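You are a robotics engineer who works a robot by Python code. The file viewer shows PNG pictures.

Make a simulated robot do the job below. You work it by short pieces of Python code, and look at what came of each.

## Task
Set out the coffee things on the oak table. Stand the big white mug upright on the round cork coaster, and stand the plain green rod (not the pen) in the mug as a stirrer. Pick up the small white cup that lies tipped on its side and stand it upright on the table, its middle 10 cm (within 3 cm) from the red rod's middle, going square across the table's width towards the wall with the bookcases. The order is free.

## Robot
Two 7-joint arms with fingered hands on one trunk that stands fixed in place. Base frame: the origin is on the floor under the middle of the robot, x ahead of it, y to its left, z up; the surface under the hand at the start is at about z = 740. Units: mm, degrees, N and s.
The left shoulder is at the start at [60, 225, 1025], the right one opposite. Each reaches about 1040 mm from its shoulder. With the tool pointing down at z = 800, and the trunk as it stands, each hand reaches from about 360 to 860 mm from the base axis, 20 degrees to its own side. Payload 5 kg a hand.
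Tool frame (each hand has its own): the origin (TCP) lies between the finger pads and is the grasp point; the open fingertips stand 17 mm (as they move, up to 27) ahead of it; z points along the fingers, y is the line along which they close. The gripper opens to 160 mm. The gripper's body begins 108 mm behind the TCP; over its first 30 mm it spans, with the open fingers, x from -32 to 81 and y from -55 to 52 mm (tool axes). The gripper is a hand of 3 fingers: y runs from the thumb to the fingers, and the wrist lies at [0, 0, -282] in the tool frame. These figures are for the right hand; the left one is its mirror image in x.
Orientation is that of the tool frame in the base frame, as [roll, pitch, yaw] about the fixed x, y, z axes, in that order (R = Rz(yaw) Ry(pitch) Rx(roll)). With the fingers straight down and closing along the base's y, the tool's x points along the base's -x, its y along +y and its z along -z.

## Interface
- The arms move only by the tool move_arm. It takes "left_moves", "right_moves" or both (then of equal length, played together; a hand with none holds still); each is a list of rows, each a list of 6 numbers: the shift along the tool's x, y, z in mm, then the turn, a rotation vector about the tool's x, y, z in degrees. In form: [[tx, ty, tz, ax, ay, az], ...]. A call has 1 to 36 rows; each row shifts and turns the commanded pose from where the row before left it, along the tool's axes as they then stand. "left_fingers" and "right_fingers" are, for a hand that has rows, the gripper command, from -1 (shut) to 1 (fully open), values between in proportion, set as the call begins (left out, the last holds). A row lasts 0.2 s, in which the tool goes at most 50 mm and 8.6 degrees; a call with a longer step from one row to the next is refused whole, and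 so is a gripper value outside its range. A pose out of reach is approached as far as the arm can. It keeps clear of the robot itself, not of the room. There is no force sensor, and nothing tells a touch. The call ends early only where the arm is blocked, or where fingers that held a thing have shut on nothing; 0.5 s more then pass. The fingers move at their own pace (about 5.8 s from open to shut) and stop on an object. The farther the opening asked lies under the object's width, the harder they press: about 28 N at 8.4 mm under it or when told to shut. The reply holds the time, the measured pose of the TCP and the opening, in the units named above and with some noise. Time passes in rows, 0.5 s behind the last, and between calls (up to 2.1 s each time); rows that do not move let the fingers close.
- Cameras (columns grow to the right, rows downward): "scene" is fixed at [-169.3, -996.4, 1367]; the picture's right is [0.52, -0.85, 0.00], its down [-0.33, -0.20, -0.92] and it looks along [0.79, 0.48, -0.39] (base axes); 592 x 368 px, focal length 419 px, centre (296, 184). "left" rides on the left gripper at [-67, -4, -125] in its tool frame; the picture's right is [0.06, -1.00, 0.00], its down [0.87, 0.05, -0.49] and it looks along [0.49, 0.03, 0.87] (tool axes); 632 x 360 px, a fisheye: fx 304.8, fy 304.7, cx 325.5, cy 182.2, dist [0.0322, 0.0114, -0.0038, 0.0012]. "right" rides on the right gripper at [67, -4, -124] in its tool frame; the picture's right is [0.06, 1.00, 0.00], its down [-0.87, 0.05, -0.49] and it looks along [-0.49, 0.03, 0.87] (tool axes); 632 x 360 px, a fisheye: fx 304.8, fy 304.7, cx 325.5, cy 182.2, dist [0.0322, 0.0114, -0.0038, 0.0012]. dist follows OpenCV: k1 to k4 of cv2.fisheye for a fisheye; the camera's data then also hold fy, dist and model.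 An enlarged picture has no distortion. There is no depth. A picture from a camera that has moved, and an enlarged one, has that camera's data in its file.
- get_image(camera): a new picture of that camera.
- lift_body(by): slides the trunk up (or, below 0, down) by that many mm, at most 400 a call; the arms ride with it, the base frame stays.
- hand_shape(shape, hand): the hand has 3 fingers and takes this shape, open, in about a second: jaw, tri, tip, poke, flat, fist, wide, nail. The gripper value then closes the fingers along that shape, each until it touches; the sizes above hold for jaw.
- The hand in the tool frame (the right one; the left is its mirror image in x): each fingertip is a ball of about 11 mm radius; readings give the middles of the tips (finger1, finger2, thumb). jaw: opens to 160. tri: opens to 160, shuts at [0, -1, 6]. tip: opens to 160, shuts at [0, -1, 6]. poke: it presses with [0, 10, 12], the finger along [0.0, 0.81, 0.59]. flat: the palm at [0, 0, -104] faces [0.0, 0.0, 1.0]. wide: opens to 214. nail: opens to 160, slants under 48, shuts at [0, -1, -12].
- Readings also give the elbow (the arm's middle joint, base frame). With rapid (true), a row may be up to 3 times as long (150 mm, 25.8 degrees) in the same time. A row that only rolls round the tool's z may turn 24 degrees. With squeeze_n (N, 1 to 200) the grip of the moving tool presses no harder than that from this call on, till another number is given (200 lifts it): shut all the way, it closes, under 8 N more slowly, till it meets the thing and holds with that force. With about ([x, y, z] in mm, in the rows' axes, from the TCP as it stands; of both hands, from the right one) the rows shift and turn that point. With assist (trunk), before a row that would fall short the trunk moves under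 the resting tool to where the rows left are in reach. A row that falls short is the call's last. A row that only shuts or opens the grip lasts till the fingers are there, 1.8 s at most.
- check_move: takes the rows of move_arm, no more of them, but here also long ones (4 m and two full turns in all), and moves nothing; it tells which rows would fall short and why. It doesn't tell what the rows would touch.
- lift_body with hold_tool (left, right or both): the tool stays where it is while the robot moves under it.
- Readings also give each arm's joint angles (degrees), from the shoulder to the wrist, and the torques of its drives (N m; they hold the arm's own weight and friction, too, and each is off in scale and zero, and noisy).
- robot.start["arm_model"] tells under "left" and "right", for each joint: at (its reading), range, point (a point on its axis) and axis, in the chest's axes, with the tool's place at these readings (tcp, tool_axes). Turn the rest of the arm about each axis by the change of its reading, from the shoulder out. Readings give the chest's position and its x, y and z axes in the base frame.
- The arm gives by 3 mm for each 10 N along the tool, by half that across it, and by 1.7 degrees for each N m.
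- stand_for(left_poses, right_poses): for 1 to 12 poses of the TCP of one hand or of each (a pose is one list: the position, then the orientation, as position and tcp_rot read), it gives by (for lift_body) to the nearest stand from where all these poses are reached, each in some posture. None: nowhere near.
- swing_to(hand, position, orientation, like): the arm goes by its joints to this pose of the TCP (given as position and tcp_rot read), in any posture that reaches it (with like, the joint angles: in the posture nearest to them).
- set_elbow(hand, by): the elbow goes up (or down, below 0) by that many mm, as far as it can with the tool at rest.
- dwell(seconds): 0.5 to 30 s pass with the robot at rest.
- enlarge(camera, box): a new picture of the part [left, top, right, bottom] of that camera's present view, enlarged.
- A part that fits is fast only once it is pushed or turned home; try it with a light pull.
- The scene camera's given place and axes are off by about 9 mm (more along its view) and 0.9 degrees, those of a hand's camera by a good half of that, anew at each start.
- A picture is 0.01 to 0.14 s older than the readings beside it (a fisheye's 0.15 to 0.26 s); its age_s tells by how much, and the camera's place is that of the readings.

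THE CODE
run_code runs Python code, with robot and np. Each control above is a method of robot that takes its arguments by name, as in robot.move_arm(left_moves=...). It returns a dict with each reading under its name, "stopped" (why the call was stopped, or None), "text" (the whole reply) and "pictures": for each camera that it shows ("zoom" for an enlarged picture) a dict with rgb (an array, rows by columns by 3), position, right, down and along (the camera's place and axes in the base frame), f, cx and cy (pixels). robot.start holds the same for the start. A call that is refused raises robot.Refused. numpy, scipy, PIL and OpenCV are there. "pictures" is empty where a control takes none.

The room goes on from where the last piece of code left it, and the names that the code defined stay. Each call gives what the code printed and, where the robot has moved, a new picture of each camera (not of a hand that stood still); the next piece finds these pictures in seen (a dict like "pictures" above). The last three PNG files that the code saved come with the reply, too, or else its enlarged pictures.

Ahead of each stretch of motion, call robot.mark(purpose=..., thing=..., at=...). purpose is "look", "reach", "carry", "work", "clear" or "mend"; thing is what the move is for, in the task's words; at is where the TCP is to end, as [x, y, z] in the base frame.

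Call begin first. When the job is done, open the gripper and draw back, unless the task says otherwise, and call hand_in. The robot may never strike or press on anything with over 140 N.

Request:
begin()

```text
The code runs in /workdir/runs/start0.
t: 0.0
left_position: [528.2, -52.0, 1129.7]
left_tcp_rot: [-179.9, 0.0, -180.0]
left_gripper_width: 160.0
left_shape: jaw
left_fingertips: [[-14.6, 91.4, 6.6], [14.6, 91.0, 6.1], [0.1, -91.7, 5.3]]
left_joint angles: [-44.0, 34.5, -7.1, 68.6, -46.8, 108.9, 94.0]
left_joint torques: [-7.14, -20.13, 1.61, -9.81, -0.07, -0.03, -0.18]
left_elbow: [249.7, 166.0, 1377.2]
right_position: [428.8, -482.2, 1132.1]
right_tcp_rot: [180.0, -0.1, -180.0]
right_gripper_width: 159.9
right_shape: jaw
right_fingertips: [[15.2, 90.1, 7.3], [-14.5, 90.6, 7.9], [0.2, -91.7, 5.1]]
right_joint angles: [24.3, -1.0, 7.9, 89.0, -51.9, 104.3, -138.9]
right_joint torques: [-3.02, -13.73, 3.7, -8.78, 0.03, -0.01, 0.07]
right_elbow: [89.4, -372.0, 1398.5]
trunk travel left (down, up): [-413.0, 177.0]
chest position: [0.2, 0.9, 1025.2]
chest axes: [[1.0, 0.0, -0.0001], [0.0, 1.0, 0.0001], [0.0001, -0.0001, 1.0]]
at 0 s; pictures: scene, right, left
```

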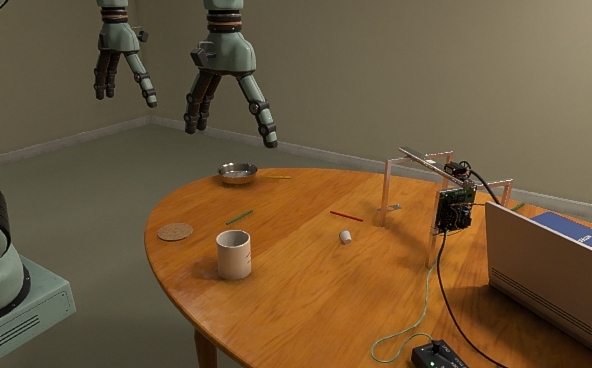

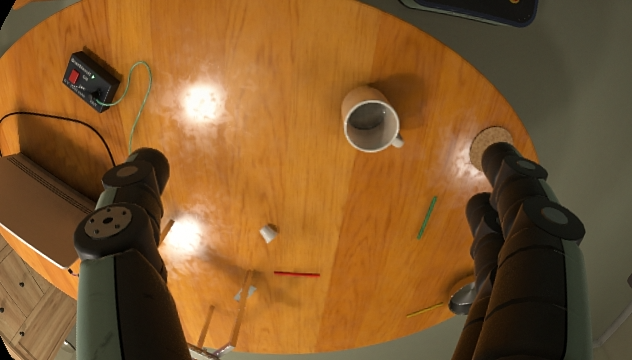

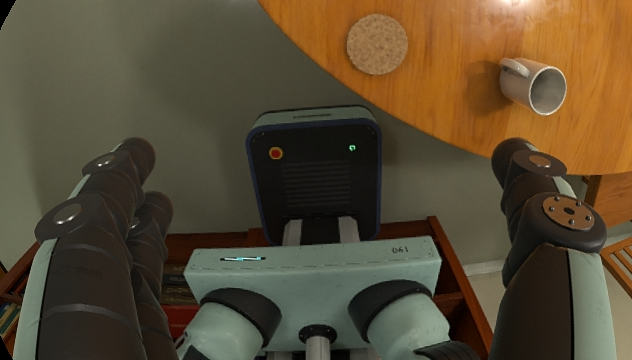

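```python
import json
print({k:(v if k not in('pictures',) else None) for k,v in robot.start.items()})
for c,p in robot.start['pictures'].items():
    print(c,{k:v for k,v in p.items() if k!='rgb'})
from PIL import Image
for c,p in robot.start['pictures'].items():
    Image.fromarray(p['rgb']).resize((p['rgb'].shape[1]*3,p['rgb'].shape[0]*3),Image.LANCZOS).save(f'{c}0.png')
```

```text
{'stopped': None, 'text': 't: 0.0\nleft_position: [528.2, -52.0, 1129.7]\nleft_tcp_rot: [-179.9, 0.0, -180.0]\nleft_gripper_width: 160.0\nleft_shape: jaw\nleft_fingertips: [[-14.6, 91.4, 6.6], [14.6, 91.0, 6.1], [0.1, -91.7, 5.3]]\nleft_joint angles: [-44.0, 34.5, -7.1, 68.6, -46.8, 108.9, 94.0]\nleft_joint torques: [-7.14, -20.13, 1.61, -9.81, -0.07, -0.03, -0.18]\nleft_elbow: [249.7, 166.0, 1377.2]\nright_position: [428.8, -482.2, 1132.1]\nright_tcp_rot: [180.0, -0.1, -180.0]\nright_gripper_width: 159.9\nright_shape: jaw\nright_fingertips: [[15.2, 90.1, 7.3], [-14.5, 90.6, 7.9], [0.2, -91.7, 5.1]]\nright_joint angles: [24.3, -1.0, 7.9, 89.0, -51.9, 104.3, -138.9]\nright_joint torques: [-3.02, -13.73, 3.7, -8.78, 0.03, -0.01, 0.07]\nright_elbow: [89.4, -372.0, 1398.5]\ntrunk travel left (down, up): [-413.0, 177.0]\nchest position: [0.2, 0.9, 1025.2]\nchest axes: [[1.0, 0.0, -0.0001], [0.0, 1.0, 0.0001], [0.0001, -0.0001, 1.0]]', 't': 0.0, 'left_position': [528.2, -52.0, 1129.7], 'left_tcp_rot': [-179.9, 0.0, -180.0], 'left_gripper_width': 160.0, 'left_shape': 'jaw', 'left_fingertips': [[-14.6, 91.4, 6.6], [14.6, 91.0, 6.1], [0.1, -91.7, 5.3]], 'left_joint angles': [-44.0, 34.5, -7.1, 68.6, -46.8, 108.9, 94.0], 'left_joint torques': [-7.14, -20.13, 1.61, -9.81, -0.07, -0.03, -0.18], 'left_elbow': [249.7, 166.0, 1377.2], 'right_position': [428.8, -482.2, 1132.1], 'right_tcp_rot': [180.0, -0.1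, -180.0], 'right_gripper_width': 159.9, 'right_shape': 'jaw', 'right_fingertips': [[15.2, 90.1, 7.3], [-14.5, 90.6, 7.9], [0.2, -91.7, 5.1]], 'right_joint angles': [24.3, -1.0, 7.9, 89.0, -51.9, 104.3, -138.9], 'right_joint torques': [-3.02, -13.73, 3.7, -8.78, 0.03, -0.01, 0.07], 'right_elbow': [89.4, -372.0, 1398.5], 'trunk travel left (down, up)': [-413.0, 177.0], 'chest position': [0.2, 0.9, 1025.2], 'chest axes': [[1.0, 0.0, -0.0001], [0.0, 1.0, 0.0001], [0.0001, -0.0001, 1.0]], 'pictures': None, 'arm_model': {'left': {'at': [-43.97, 34.47, -7.09, 68.62, -46.75, 108.94, 94.05], 'range': [[-129.0, 129.0], [-84.0, 118.0], [-147.0, 147.0], [2.0, 147.0], [-164.0, 164.0], [-164.0, 164.0], [-172.0, 172.0]], 'point': [[59.9, 166.4, -160.4], [59.9, 224.9, 0.1], [109.0, 214.5, 109.6], [249.8, 165.3, 351.1], [342.8, 100.0, 388.5], [529.4, -51.4, 386.9], [529.4, -51.4, 316.9]], 'axis': [[-0.0001, 0.343, 0.9393], [0.6943, 0.676, -0.2468], [-0.4073, 0.0863, -0.9092], [0.6158, 0.7612, -0.2036], [-0.7766, 0.63, 0.0067], [0.061, 0.8638, 0.5001], [-0.0001, 0.0001, 1.0]], 'slides': [False, False, False, False, False, False, False], 'tcp': [529.4, -51.4, 105.1], 'tool_axes': [[-1.0, 0.0, -0.0001], [0.0, 1.0, -0.0001], [0.0001, -0.0001, -1.0]]}, 'right': {'at': [24.31, -1.01, 7.89, 89.02, -51.89, 104.34, -138.92], 'range': [[-129.0, 129.0], [-84.0, 118.0], [-147.0, 147.0], [2.0, 147.0], [-164.0, 164.0], [-164.0, 164.0], [-172.0, 172.0]], 'point': [[59.9, -166.2, -160.3], [59.9, -224.7, 0.1], [58.0, -265.2, 113.6], [90.7, -370.2, 375.3], [197.9, -414.4, 404.7], [428.2, -481.1, 389.2], [428.2, -481.1, 319.2]], 'axis': [[0.0001, 0.3428, -0.9394], [0.4117, 0.8561, 0.3124], [-0.0162, -0.3359, 0.9418], [0.2828, 0.9019, 0.3265], [0.9586, -0.2773, -0.0643], [0.6528, 0.5689, -0.5002], [0.0001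, -0.0002, -1.0]], 'slides': [False, False, False, False, False, False, False], 'tcp': [428.2, -481.1, 107.5], 'tool_axes': [[-1.0, 0.0, -0.0001], [0.0, 1.0, -0.0002], [0.0001, -0.0002, -1.0]]}}}
scene {'position': array([-169.3, -996.4, 1367. ]), 'right': array([ 0.5202, -0.8541,  0.    ]), 'down': array([-0.3337, -0.2032, -0.9205]), 'along': array([ 0.7862,  0.4788, -0.3907]), 'f': 418.7, 'cx': 296.0, 'cy': 184.0, 'age_s': 0.094}
right {'position': array([ 362.2, -487.3, 1255.5]), 'right': array([-6.170e-02,  9.981e-01, -8.000e-04]), 'down': array([0.8697, 0.0542, 0.4905]), 'along': array([ 0.4896,  0.0296, -0.8714]), 'f': 304.8, 'cx': 325.5, 'cy': 182.2, 'fy': 304.7, 'dist': array([ 0.0322,  0.0114, -0.0038,  0.0012]), 'model': 'fisheye', 'age_s': 0.236}
left {'position': array([ 596.9,  -55. , 1254.1]), 'right': array([-6.180e-02, -9.981e-01,  9.000e-04]), 'down': array([-0.8688,  0.0543,  0.492 ]), 'along': array([-0.4912,  0.0296, -0.8705]), 'f': 304.8, 'cx': 325.5, 'cy': 182.2, 'fy': 304.7, 'dist': array([ 0.0322,  0.0114, -0.0038,  0.0012]), 'model': 'fisheye', 'age_s': 0.155}
at 0 s; pictures: scene0.png, right0.png, left0.png
```

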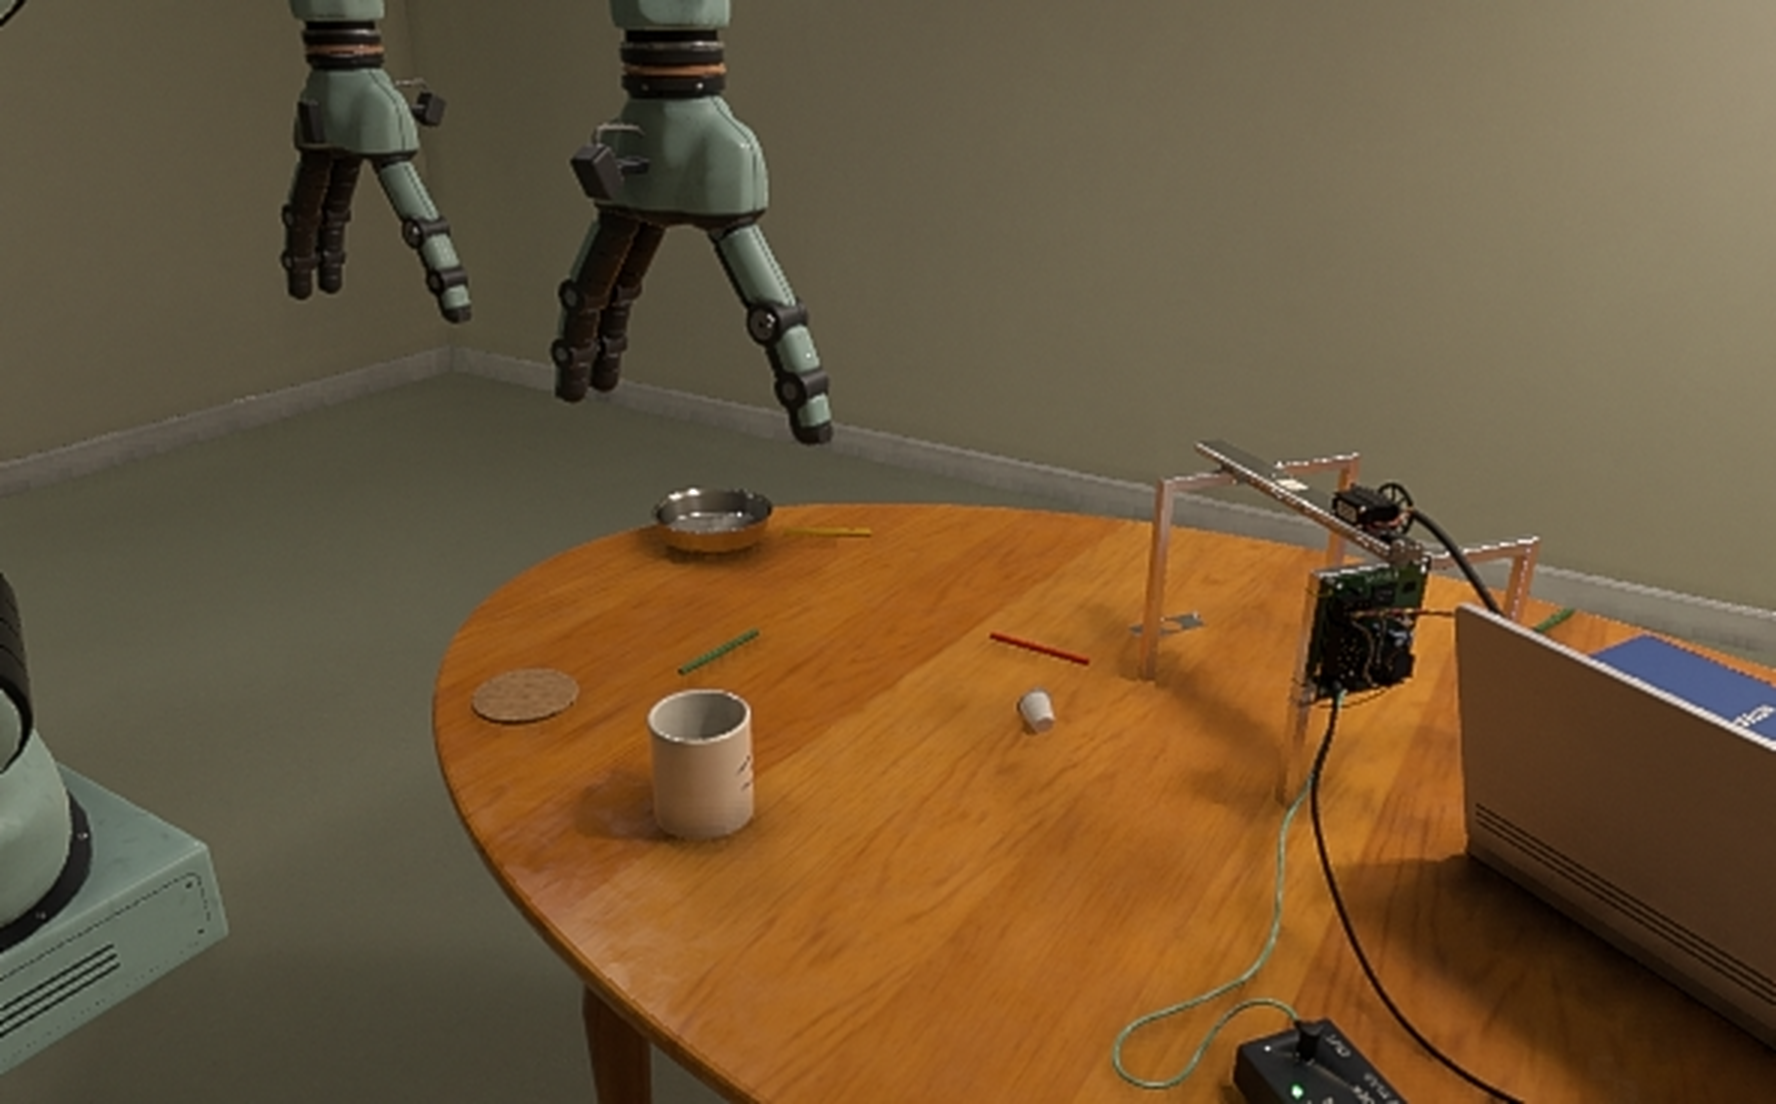

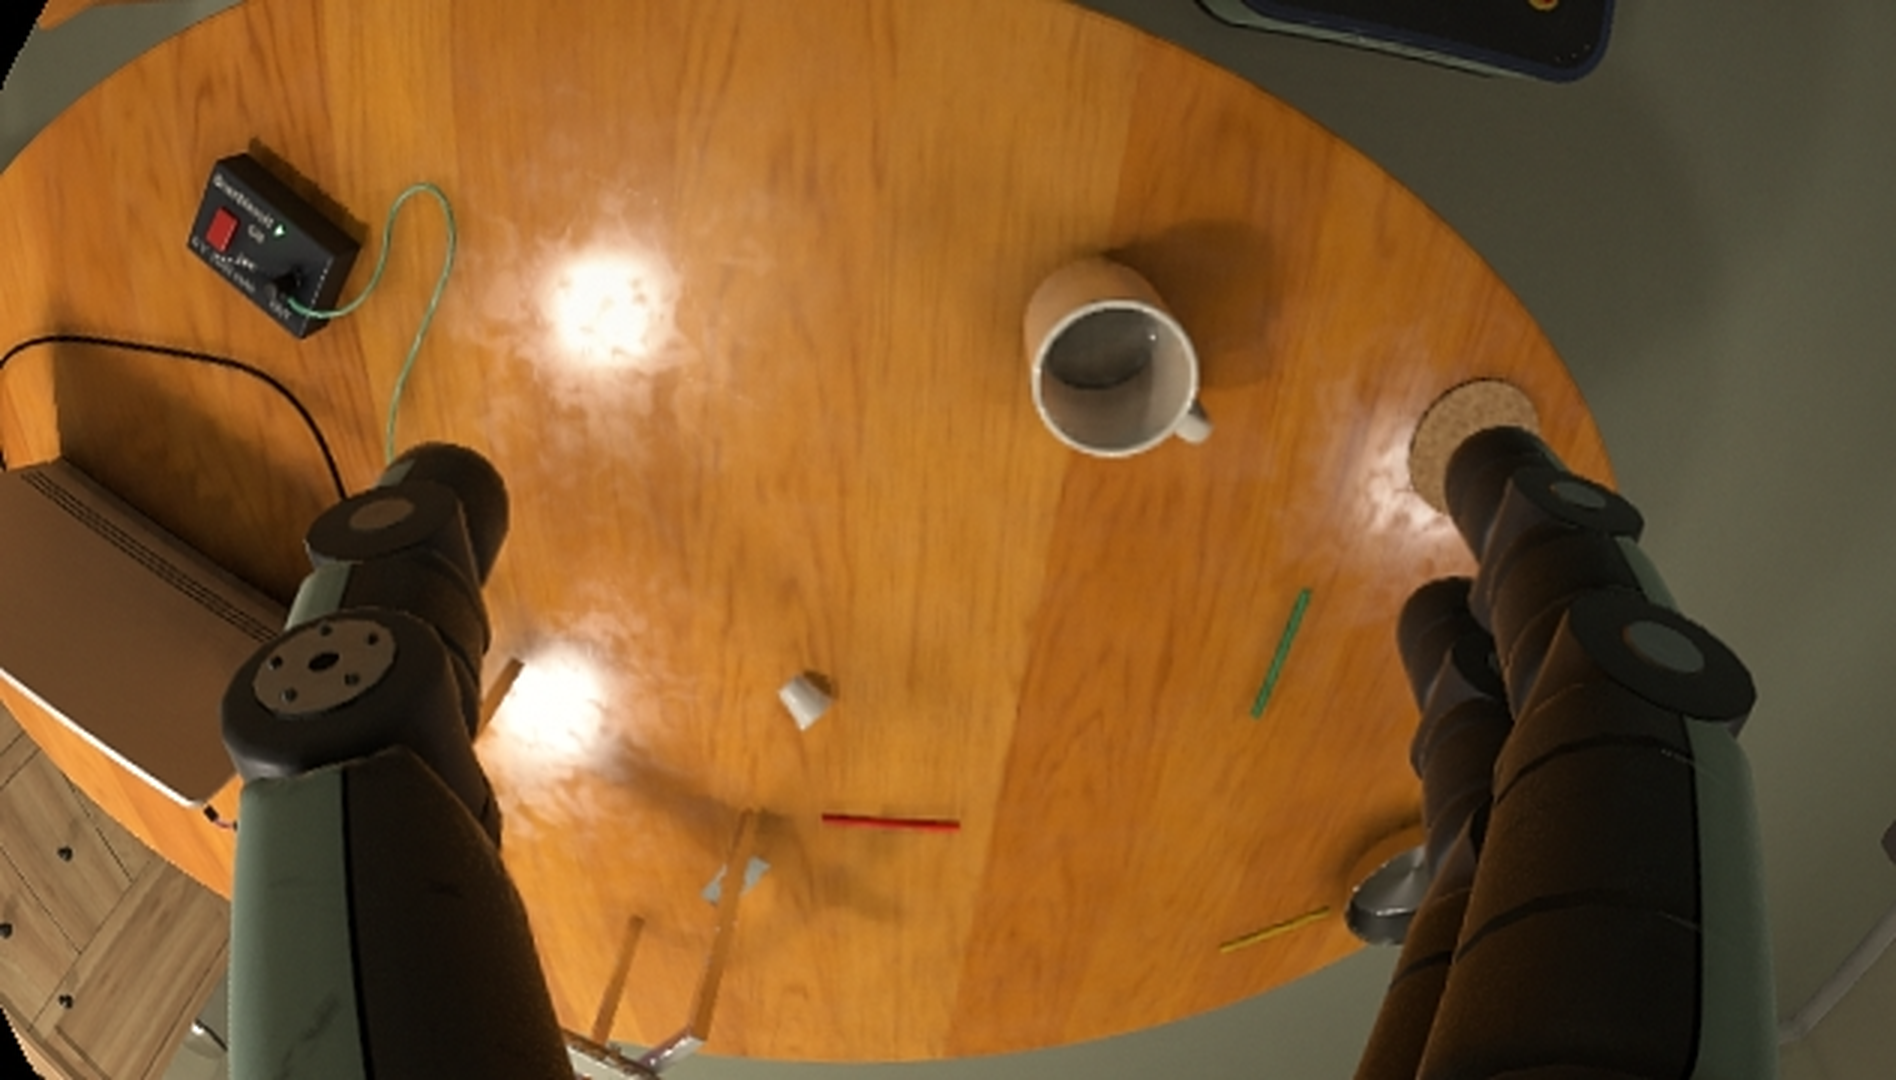

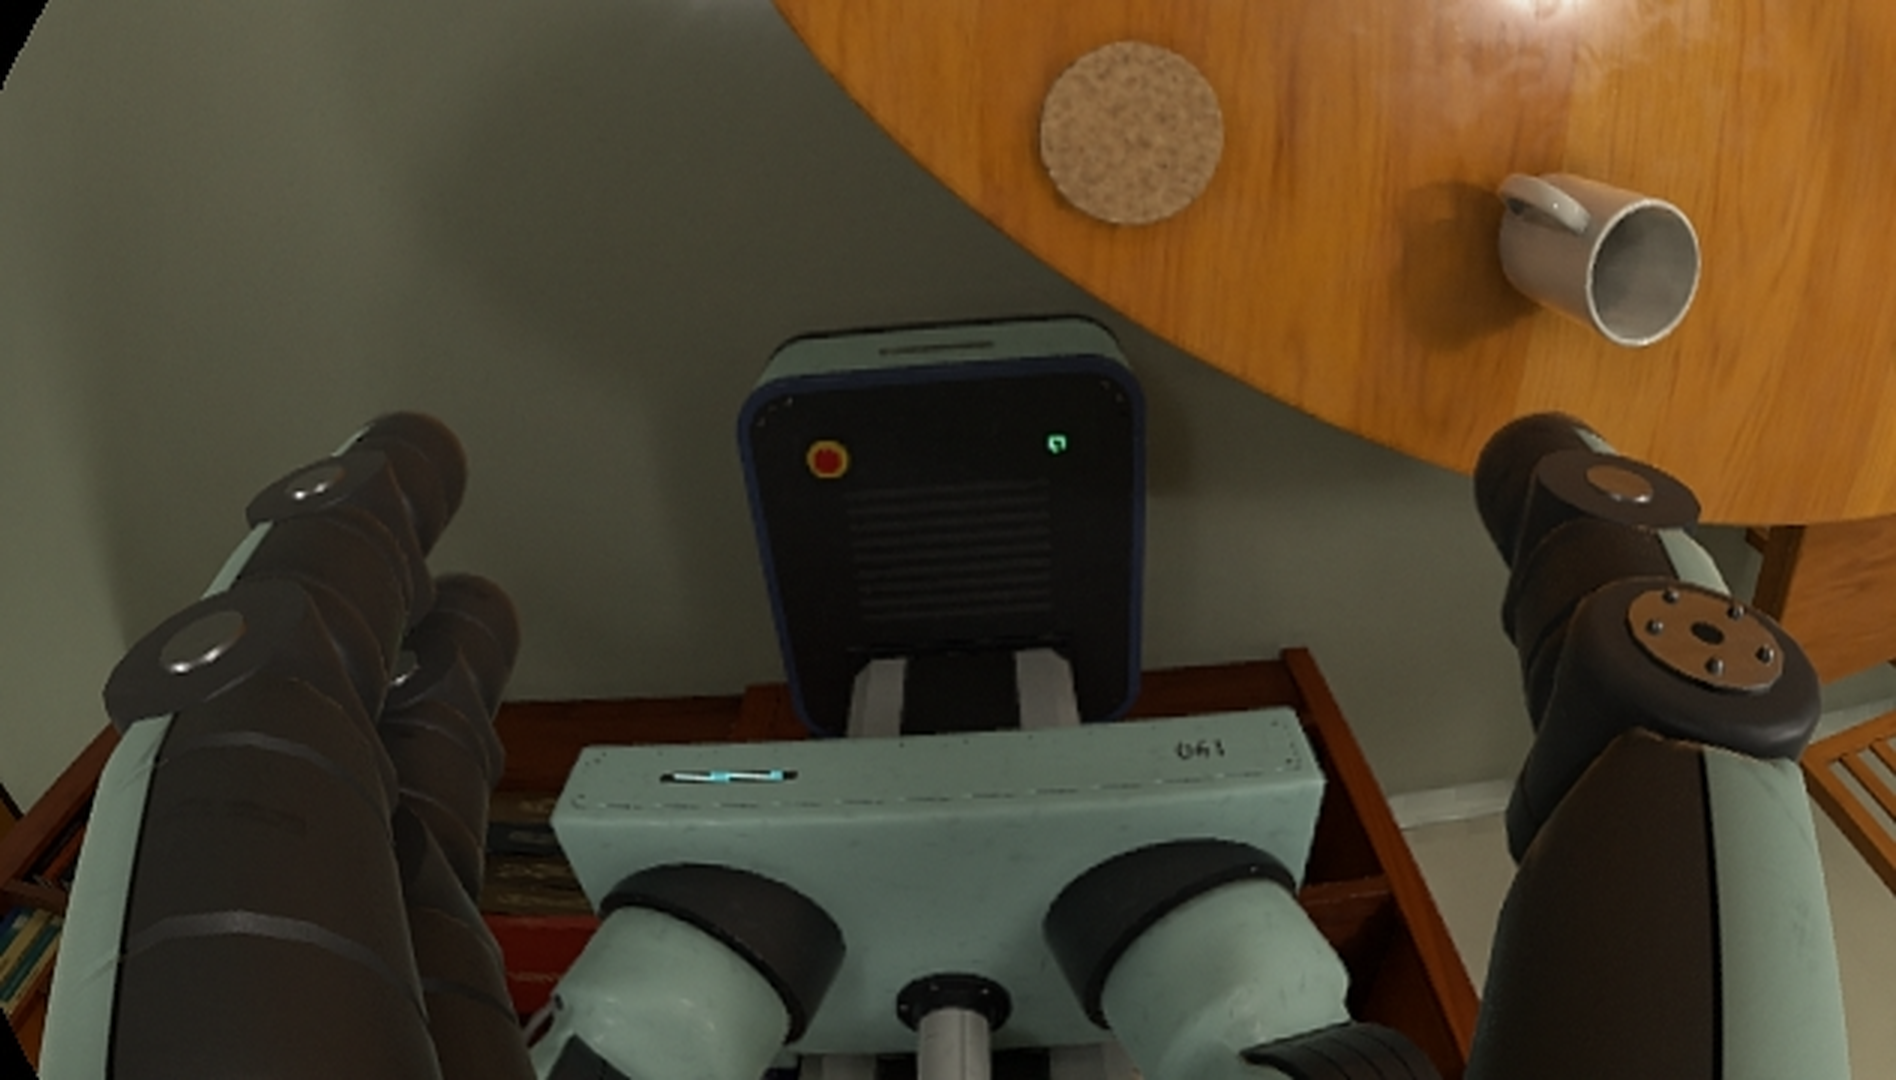

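```python
import cv2
from scipy.spatial.transform import Rotation as Rot
S=robot.start['pictures']
def ray(p,u,v):
    if p.get('model')=='fisheye':
        K=np.array([[p['f'],0,p['cx']],[0,p['fy'],p['cy']],[0,0,1.]])
        xy=cv2.fisheye.undistortPoints(np.array([[[u,v]]],float),K,np.array(p['dist'],float))[0,0]
    else:
        xy=np.array([(u-p['cx'])/p['f'],(v-p['cy'])/p.get('fy',p['f'])])
    d=np.array(p['right'])*xy[0]+np.array(p['down'])*xy[1]+np.array(p['along'])
    return np.array(p['position'],float),d/np.linalg.norm(d)
def onz(p,u,v,z):
    o,d=ray(p,u,v); return o+d*(z-o[2])/d[2]
def proj(p,X):
    X=np.atleast_2d(np.array(X,float))-np.array(p['position'])
    c=np.stack([X@np.array(p['right']),X@np.array(p['down']),X@np.array(p['along'])],1)
    if p.get('model')=='fisheye':
        r=np.hypot(c[:,0],c[:,1]); th=np.arctan2(r,c[:,2]); k=p['dist']
        td=th*(1+k[0]*th**2+k[1]*th**4+k[2]*th**6+k[3]*th**8)
        s=td/np.maximum(r,1e-9)
        return np.stack([p['cx']+p['f']*c[:,0]*s,p['cy']+p['fy']*c[:,1]*s],1)
    return np.stack([p['cx']+p['f']*c[:,0]/c[:,2],p['cy']+p.get('fy',p['f'])*c[:,1]/c[:,2]],1)
def tri(*obs):
    A=np.zeros((3,3));b=np.zeros(3);R=[]
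    for p,u,v in obs:
        o,d=ray(p,u,v);M=np.eye(3)-np.outer(d,d);A+=M;b+=M@o;R.append((o,M))
    X=np.linalg.solve(A,b)
    return X,[round(float(np.linalg.norm(M@(X-o))),1) for o,M in R]
def zoom(cam,box,name=None):
    r=robot.enlarge(camera=cam,box=box); p=r['pictures']['zoom']
    if name: Image.fromarray(p['rgb']).save(name+'.png')
    return p
Z={}
Z['s_cup']=zoom('scene',[316,200,376,252],'a')
Z['r_cup']=zoom('right',[240,210,330,285],'b')
Z['r_grod']=zoom('right',[390,180,470,250],'c')
for k,p in Z.items(): print(k,p['rgb'].shape,{a:b for a,b in p.items() if a!='rgb'})
```

```text
s_cup (368, 592, 3) {'position': array([-169.3, -996.4, 1367. ]), 'right': array([ 0.5202, -0.8541,  0.    ]), 'down': array([-0.3337, -0.2032, -0.9205]), 'along': array([ 0.7862,  0.4788, -0.3907]), 'f': 2963.3, 'cx': -57.8, 'cy': -113.2, 'age_s': 0.094}
r_cup (632, 632, 3) {'position': array([ 362.2, -487.3, 1255.5]), 'right': array([-6.170e-02,  9.981e-01, -8.000e-04]), 'down': array([0.8697, 0.0542, 0.4905]), 'along': array([ 0.4896,  0.0296, -0.8714]), 'f': 2020.8, 'cx': 601.2, 'cy': -138.8, 'age_s': 0.236}
r_grod (632, 632, 3) {'position': array([ 362.2, -487.3, 1255.5]), 'right': array([-6.170e-02,  9.981e-01, -8.000e-04]), 'down': array([0.8697, 0.0542, 0.4905]), 'along': array([ 0.4896,  0.0296, -0.8714]), 'f': 2089.5, 'cx': -448.2, 'cy': 70.3, 'age_s': 0.236}
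at 0 s; pictures: a.png, b.png, c.png
```

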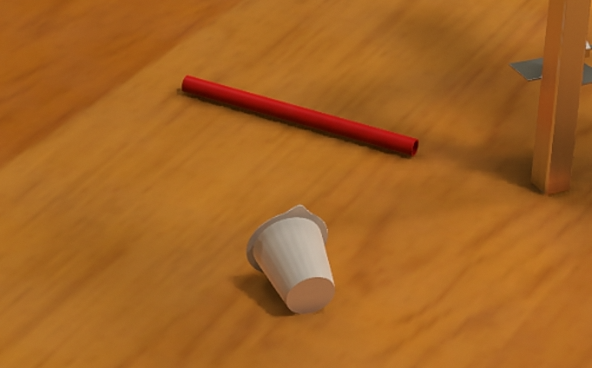

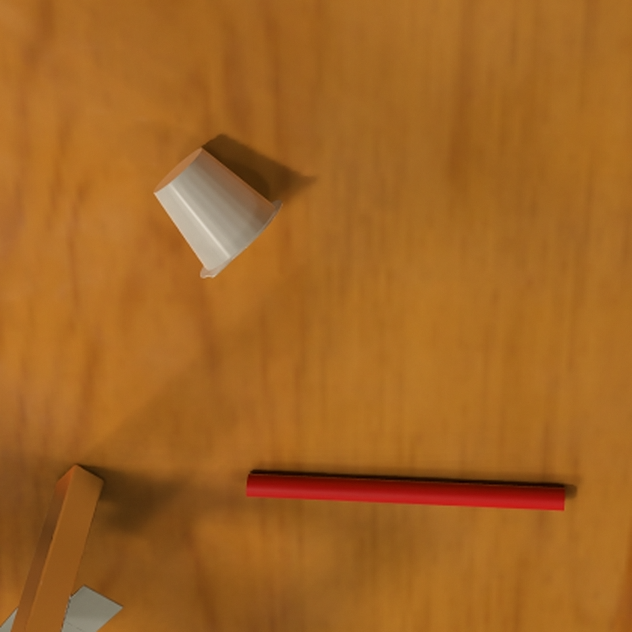

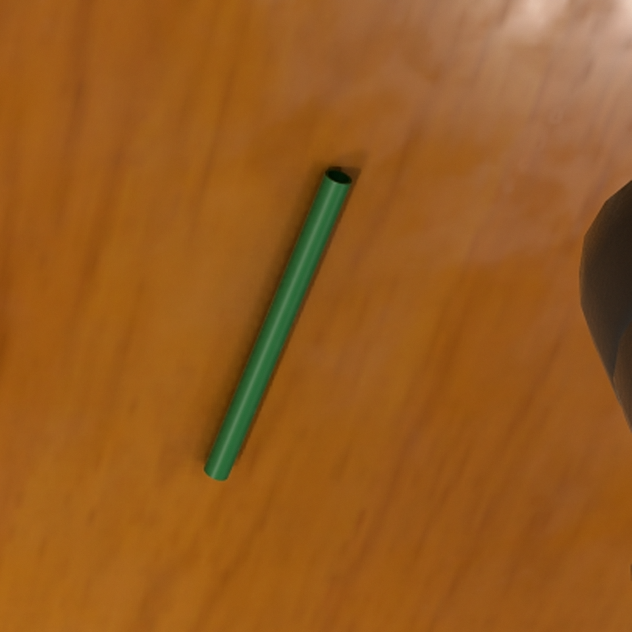

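```python
Z['s_mug']=zoom('scene',[150,195,270,290],'a')
Z['r_mug']=zoom('right',[330,75,415,160],'b')
Z['l_mug']=zoom('left',[490,45,575,125],'c')
```

```text
at 0 s; pictures: a.png, b.png, c.png
```

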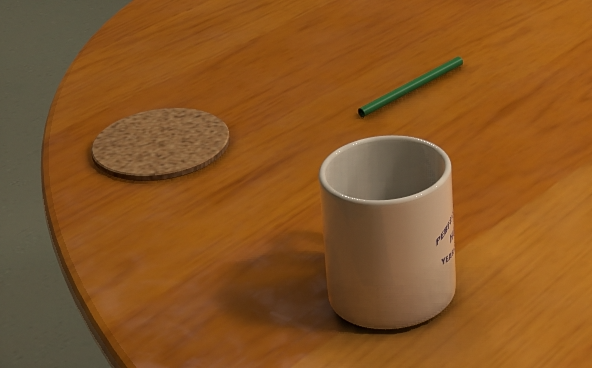

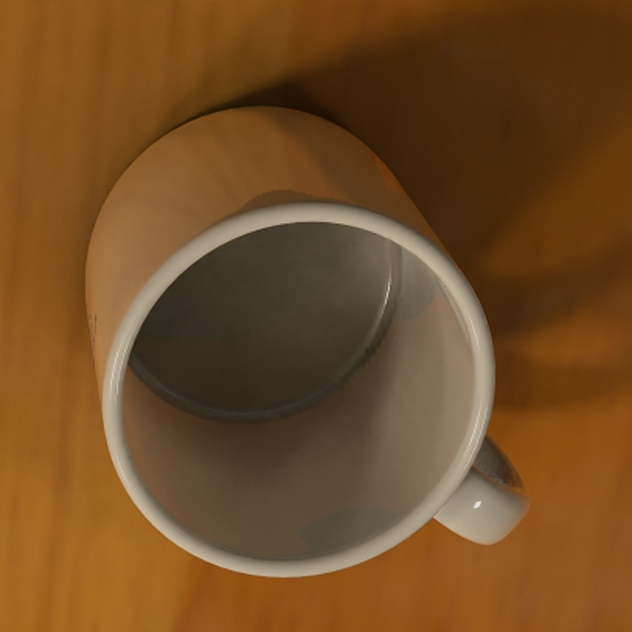

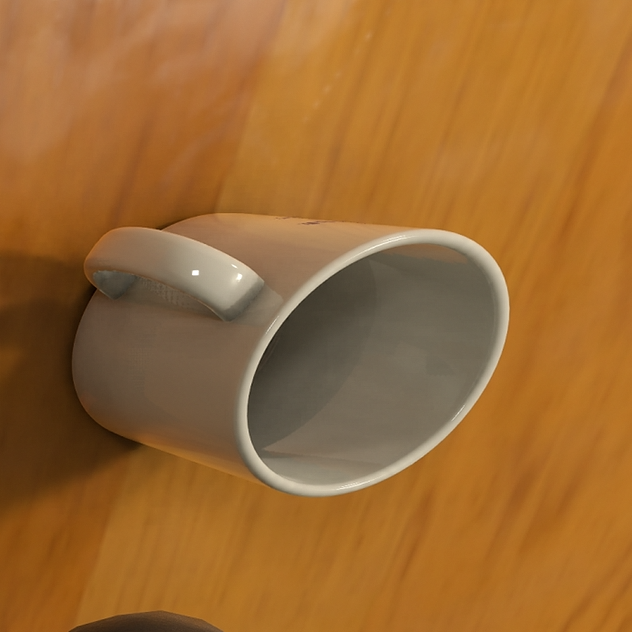

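```python
Z['s_pen']=zoom('scene',[490,185,560,230],'a')
Z['l_coaster']=zoom('left',[335,4,420,85],'b')
Z['s_grod']=zoom('scene',[210,198,270,235],'c')
```

```text
at 0 s; pictures: a.png, b.png, c.png
```

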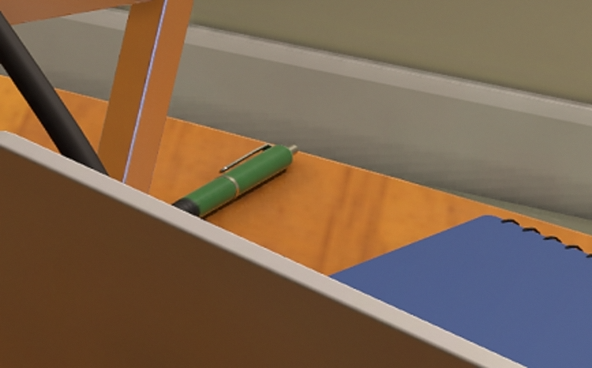

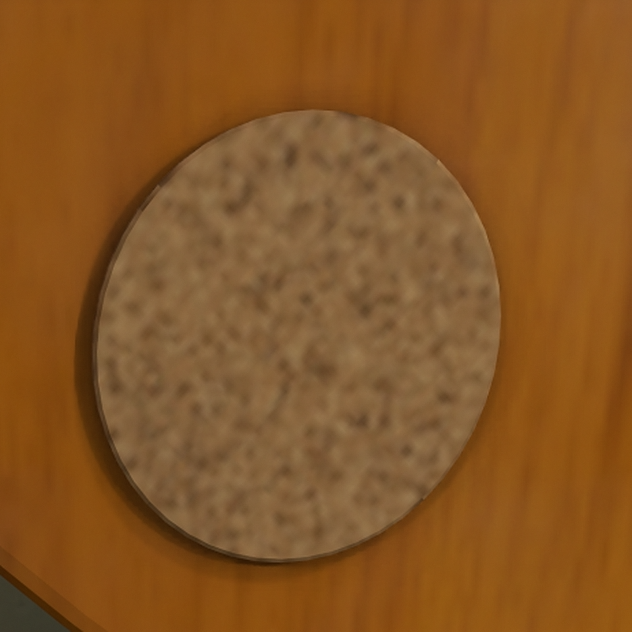

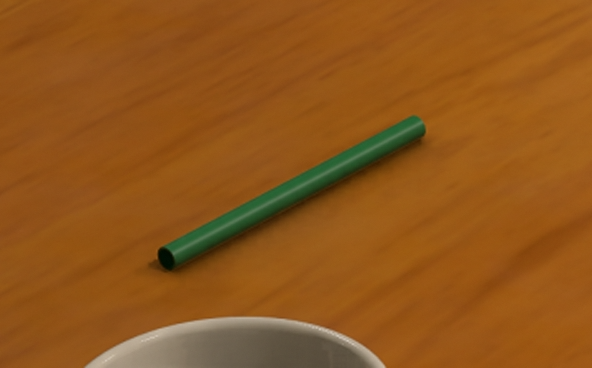

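```python
np.set_printoptions(precision=1,suppress=True)
print('green near',tri((Z['r_grod'],338,176),(Z['s_grod'],166,258)),onz(Z['r_grod'],338,176,744),onz(Z['s_grod'],166,258,744))
print('green far',tri((Z['r_grod'],216,473),(Z['s_grod'],418,126)),onz(Z['r_grod'],216,473,744),onz(Z['s_grod'],418,126,744))
print('red a',tri((Z['r_cup'],248,485),(Z['s_cup'],415,147)),onz(Z['r_cup'],248,485,744),onz(Z['s_cup'],415,147,744))
print('red b',tri((Z['r_cup'],565,498),(Z['s_cup'],186,84)),onz(Z['r_cup'],565,498,744),onz(Z['s_cup'],186,84,744))
print('cup base',tri((Z['r_cup'],178,171),(Z['s_cup'],310,295)))
print('cup top',tri((Z['r_cup'],244,238),(Z['s_cup'],287,243)))
from scipy.optimize import least_squares
def circ(p,pts,z):
    P=np.array([onz(p,u,v,z)[:2] for u,v in pts])
    r=least_squares(lambda x:np.linalg.norm(P-x[:2],axis=1)-x[2],[*P.mean(0),40])
    return r.x,np.std(r.fun)
rim_r=[(300,202),(495,375),(290,577),(104,400),(160,271),(434,518),(440,254),(150,516)]
rim_l=[(425,229),(509,315),(320,496),(237,420),(300,288),(450,431)]
rim_s=[(320,175),(452,164),(385,136),(385,205)]
for z in (825,830,835,840,845,850):
    print(z,circ(Z['r_mug'],rim_r,z),circ(Z['l_mug'],rim_l,z),circ(Z['s_mug'],rim_s,z))
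co_l=[(315,110),(501,315),(280,559),(97,350),(160,187),(440,162),(424,495)]
co_s=[(92,148),(229,133),(165,108),(155,176)]
for z in (740,745,750): print(z,circ(Z['l_coaster'],co_l,z),circ(Z['s_mug'],co_s,z), circ(S['right'],np.array([(1410,450),(1485,380),(1538,420),(1440,510),(1432,402)])/3,z))
```

```text
green near (array([ 649.8, -259. ,  779.8]), [1.2, 1.2]) [ 670.5 -240.9  744. ] [ 700.7 -214.8  744. ]
green far (array([ 754.9, -270.8,  780.6]), [3.4, 3.4]) [ 781.9 -252.1  744. ] [ 816.4 -226.9  744. ]
red a (array([ 898.8, -579.1,  760.9]), [6.4, 6.4]) [ 908.5 -578.3  744. ] [ 940.4 -567.4  744. ]
red b (array([ 893.3, -470.8,  765.5]), [6.6, 6.6]) [ 907.9 -466.7  744. ] [ 942.8 -451.9  744. ]
cup base (array([ 758.1, -595.5,  766.1]), [4.6, 4.6])
cup top (array([ 778.3, -575.2,  772.9]), [5.3, 5.3])
825 (array([ 505.1, -408.7,   41.6]), np.float64(0.3557692404071637)) (array([ 503.9, -418.4,   41.9]), np.float64(0.3606785638057364)) (array([ 536.1, -380.9,   43.7]), np.float64(0.8806692175458632))
830 (array([ 503.5, -409.6,   41.1]), np.float64(0.3516371934802403)) (array([ 505. , -414.2,   41.4]), np.float64(0.356475830598942)) (array([ 529.6, -386.6,   43.3]), np.float64(0.8725449627714736))
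835 (array([ 501.8, -410.5,   40.6]), np.float64(0.34750514655334847)) (array([ 506.1, -410. ,   40.9]), np.float64(0.352273097392163)) (array([ 523.1, -392.3,   42.8]), np.float64(0.8644207079970099))
840 (array([ 500.1, -411.4,   40.1]), np.float64(0.3433730996264322)) (array([ 507.1, -405.7,   40.4]), np.float64(0.3480703641854208)) (array([ 516.5, -397.9,   42.4]), np.float64(0.856296453222639))
845 (array([ 498.5, -412.3,   39.7]), np.float64(0.3392410526995292)) (array([ 508.2, -401.5,   39.9]), np.float64(0.34386763097862844)) (array([ 510. , -403.6,   42. ]), np.float64(0.8481721984482309))
850 (array([ 496.8, -413.2,   39.2]), np.float64(0.33510900577261205)) (array([ 509.3, -397.3,   39.4]), np.float64(0.3396648977718534)) (array([ 503.5, -409.3,   41.6]), np.float64(0.8400479436738272))
740 (array([ 559.2, -139. ,   50.8]), np.float64(0.17437675692205176)) (array([ 589.2, -106.2,   53.2]), np.float64(1.4252035444491762)) (array([ 555.7, -141.6,   50. ]), np.float64(1.0022533513793883))
745 (array([ 559.6, -138.2,   50.3]), np.float64(0.17268081491736503)) (array([ 583.1, -113.3,   52.8]), np.float64(1.4138382849240774)) (array([ 553.8, -145. ,   49.5]), np.float64(0.9925321743534047))
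750 (array([ 560. , -137.4,   49.8]), np.float64(0.1709848729126692)) (array([ 577.1, -120.4,   52.3]), np.float64(1.4024730253989575)) (array([ 551.9, -148.4,   49. ]), np.float64(0.9828109973274286))
at 0 s; pictures: none, as the robot has not moved
```

```python
def ortho(p,z,x0,x1,y0,y1,s):
    xs=np.arange(x1,x0,-s);ys=np.arange(y1,y0,-s)
    X,Y=np.meshgrid(xs,ys,indexing='ij')
    P=np.stack([X.ravel(),Y.ravel(),np.full(X.size,z)],1)
    uv=proj(p,P).astype(np.float32)
    return cv2.remap(p['rgb'],uv[:,0].reshape(X.shape),uv[:,1].reshape(X.shape),cv2.INTER_CUBIC)
for c,n in zip(('right','left','scene'),'abc'):
    im=ortho(S[c],740,100,1600,-1700,300,1.6).copy()
    for x in range(200,1600,200): cv2.line(im,(0,int((1600-x)/1.6)),(2000,int((1600-x)/1.6)),(0,255,255),1);cv2.putText(im,str(x),(2,int((1600-x)/1.6)),0,.5,(255,255,255))
    for y in range(-1600,300,200): cv2.line(im,(int((300-y)/1.6),0),(int((300-y)/1.6),2000),(0,255,255),1);cv2.putText(im,str(y),(int((300-y)/1.6),12),0,.5,(255,255,255))
    Image.fromarray(im).save(n+'.png')
```

```text
at 0 s; pictures: a.png, b.png, c.png
```

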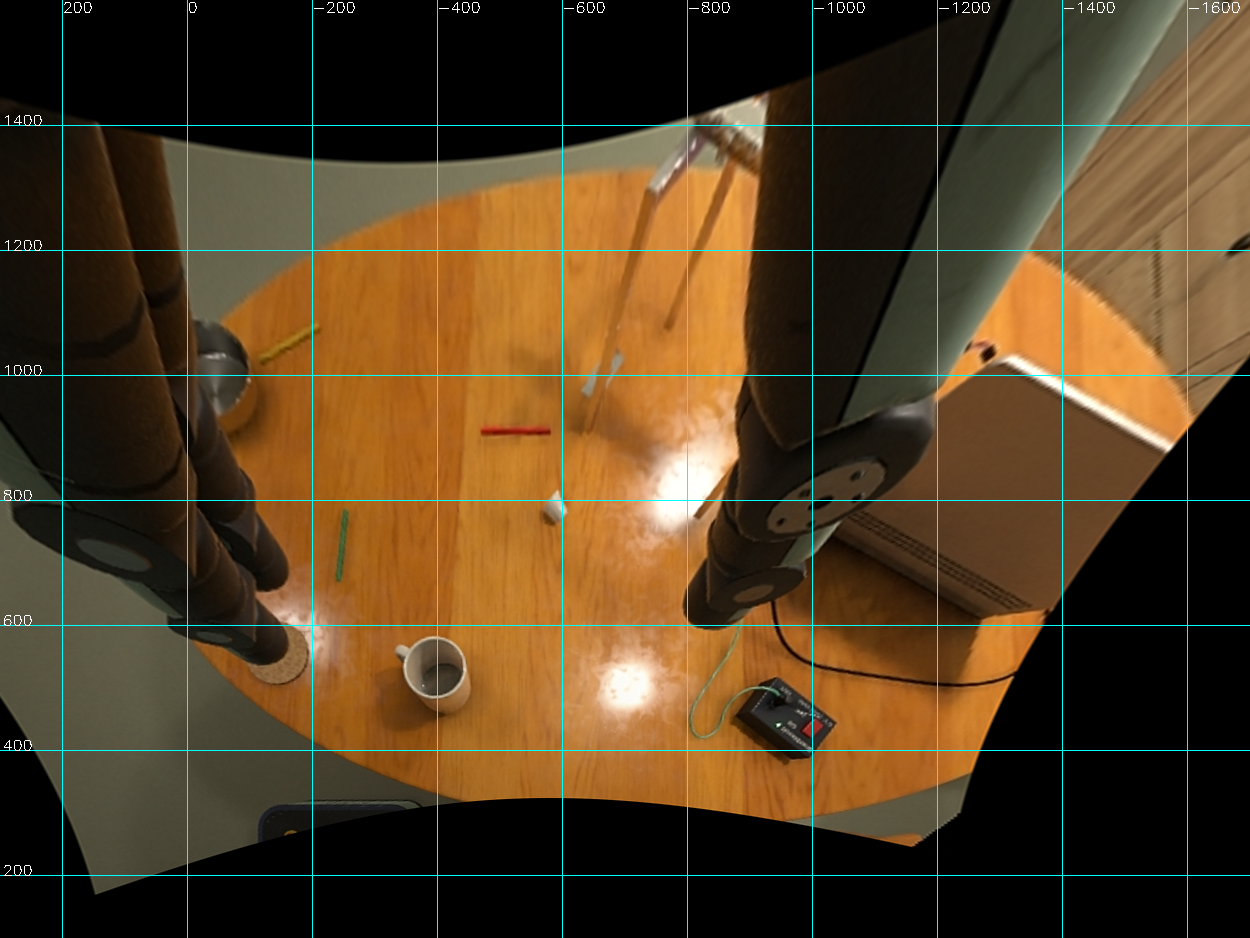

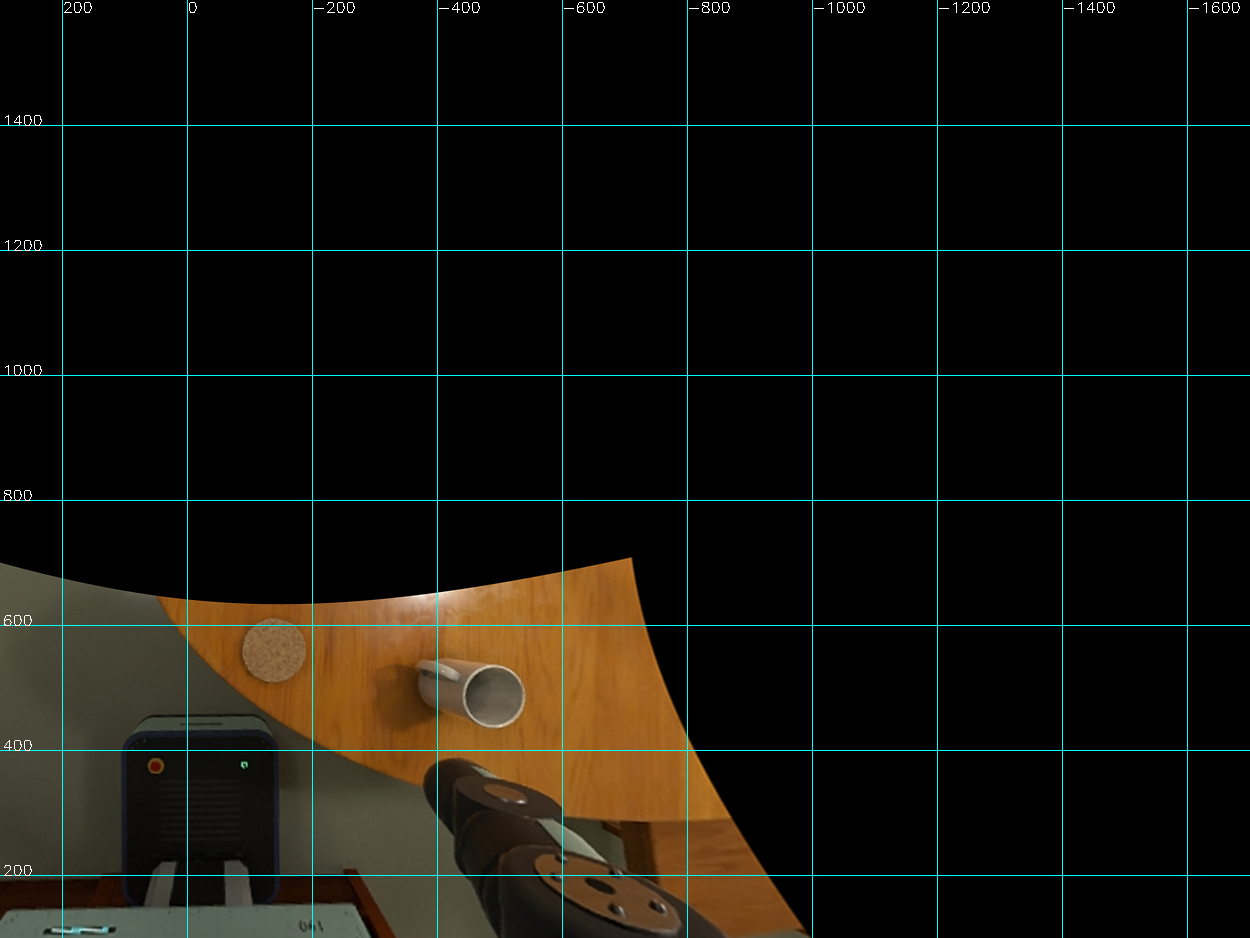

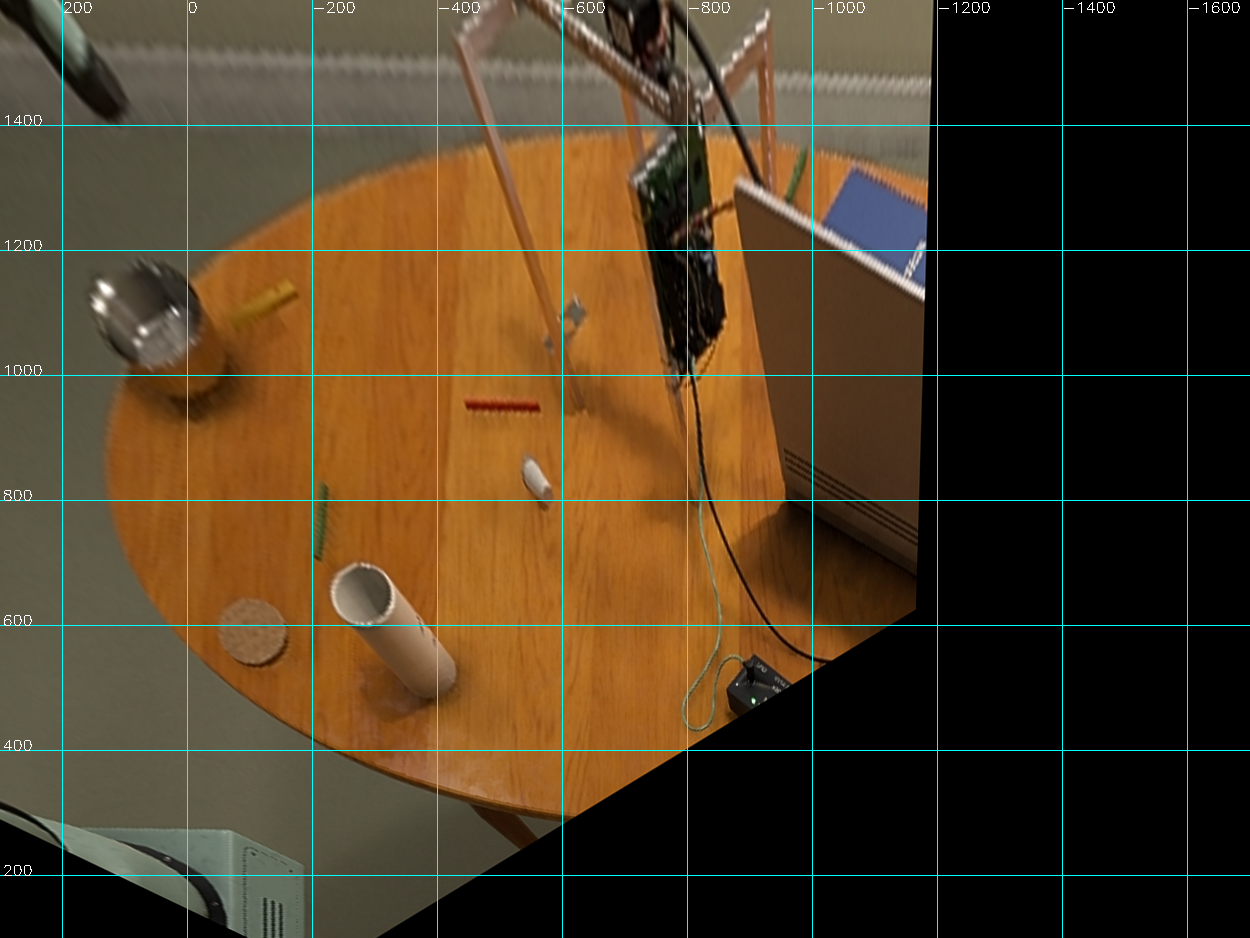

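```python
AM=robot.start['arm_model']
def Rof(rpy): return Rot.from_euler('xyz',rpy,degrees=True).as_matrix()
def rpy(R): return Rot.from_matrix(R).as_euler('xyz',degrees=True)
def rv(ax,deg): ax=np.array(ax,float); return Rot.from_rotvec(ax/np.linalg.norm(ax)*np.radians(deg)).as_matrix()
def down(az):
    c,s=np.cos(np.radians(az)),np.sin(np.radians(az)); return np.array([[c,s,0],[s,-c,0],[0,0,-1.]]).T
def fk(q,hand='right',chest=(0,0,1025)):
    m=AM[hand];R=np.eye(3);t=np.zeros(3);pts=[]
    for i in range(7):
        p=np.array(m['point'][i]);Ri=rv(m['axis'][i],q[i]-m['at'][i]);pts.append(R@p+t+chest)
        t=t+R@(p-Ri@p);R=R@Ri
    return R@np.array(m['tcp'])+t+chest,R@np.array(m['tool_axes']).T,np.array(pts)
from scipy.interpolate import PchipInterpolator
from scipy.spatial.transform import Slerp
def path(p0,R0,wps,v=40,w=7.5,vend=None,nmin=1):
    """smooth path through waypoints [(p,R)], returns list of poses, one a row"""
    P=np.array([p0]+[a for a,b in wps],float);Rs=Rot.from_matrix([R0]+[b for a,b in wps])
    d=[max(np.linalg.norm(P[i+1]-P[i])/v,np.degrees((Rs[i].inv()*Rs[i+1]).magnitude())/w,1e-3) for i in range(len(wps))]
    T=np.r_[0,np.cumsum(d)];f=PchipInterpolator(T,P);g=Slerp(T,Rs)
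    tt=np.linspace(0,T[-1],600);pp=f(tt);rr=g(tt)
    c=np.r_[0,np.cumsum(np.maximum(np.maximum(np.linalg.norm(np.diff(pp,axis=0),axis=1)/v,np.degrees((rr[:-1].inv()*rr[1:]).magnitude())/w),1e-9))]
    n=max(nmin,1)
    while True:
        sp=np.array([min(1,(i+1)/2.5,(n-i)/3) for i in range(n)])
        if sp.sum()>=c[-1]: break
        n+=1
    ts=np.clip(np.interp(np.cumsum(sp)/sp.sum()*c[-1],c,tt),0,T[-1])
    return [(f(t),g(t).as_matrix()) for t in ts]
def torows(p0,R0,poses):
    rows=[];p,R=np.array(p0,float),R0
    for q,Q in poses:
        rows.append([float(x) for x in (*(R.T@(q-p)),*np.degrees(Rot.from_matrix(R.T@Q).as_rotvec()))]);p,R=q,Q
    return rows
CMD={h:(np.array(robot.start[h+'_position']),down(180)) for h in('left','right')}
def gv(mm): return float(mm/80-1)
LOG=[]
def show(r,h='right'):
    LOG.append(r)
    print('t',r['t'],'stopped',r['stopped'])
    for k in('position','tcp_rot','gripper_width','fingertips','joint angles','joint torques','elbow'): print(' ',k,r.get(h+'_'+k))
    print('  chest',r.get('chest position'),'err',np.array(r[h+'_position'])-CMD[h][0],np.degrees(Rot.from_matrix(Rof(r[h+'_tcp_rot'])@CMD[h][1].T).as_rotvec()))
def go(wps,mm=None,v=40,w=7.5,hold=0,nmin=1,check=False,**kw):
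    poses=path(*CMD['right'],wps,v,w,nmin=nmin) if wps else []
    rows=torows(*CMD['right'],poses)+[[0.]*6]*hold
    if check:
        print(len(rows),robot.check_move(right_moves=rows)['text']);return
    if mm is not None: kw['right_fingers']=gv(mm)
    r=robot.move_arm(right_moves=rows,**kw)
    if poses: CMD['right']=poses[-1]
    show(r);return r
print('handle',tri((Z['r_mug'],478,505),(Z['l_mug'],196,273)))
b=onz(Z['r_cup'],178,171,749);t=onz(Z['r_cup'],244,238,757);print('cup',b,t,np.linalg.norm(t-b),np.degrees(np.arctan2(*(t-b)[1::-1])))
print(np.linalg.norm(onz(Z['r_cup'],154,193,749)-onz(Z['r_cup'],202,149,749)),np.linalg.norm(onz(Z['r_cup'],282,203,757)-onz(Z['r_cup'],210,277,757)))
go([((504,-410,900),down(58)),((504,-410,805),down(58))],check=True)
go([((504,-410,900),down(58)),((557,-140,815),down(30))],check=True)
zoom('scene',[170,20,300,160],'a');
```

```text
handle (array([ 534.2, -362. ,  808.6]), [1.2, 1.2])
cup [ 766.8 -596.2  749. ] [ 785.8 -574.7  757. ] 29.79883231368032 48.43255743214245
24.266519965123475 39.35455697546643
21 every row is in reach
right fingertips at the last pose, as now bent (base frame): [[588.0, -444.0, 799.0], [572.0, -470.0, 799.0], [425.0, -361.0, 801.0]]
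26 right hand would fall short: row 24, 25, 26 (row 24: the arm would meet the other arm; short by 30.0 mm and 2.0 degrees; the last pose is in reach with the trunk moved by 100.0 mm; with assist the robot looks for a place from which the rows are in reach)
right fingertips at the last pose, as now bent (base frame): [[614.0, -209.0, 808.0], [588.0, -224.0, 808.0], [510.0, -59.0, 810.0]]
at 0 s; pictures: scene, a.png
```

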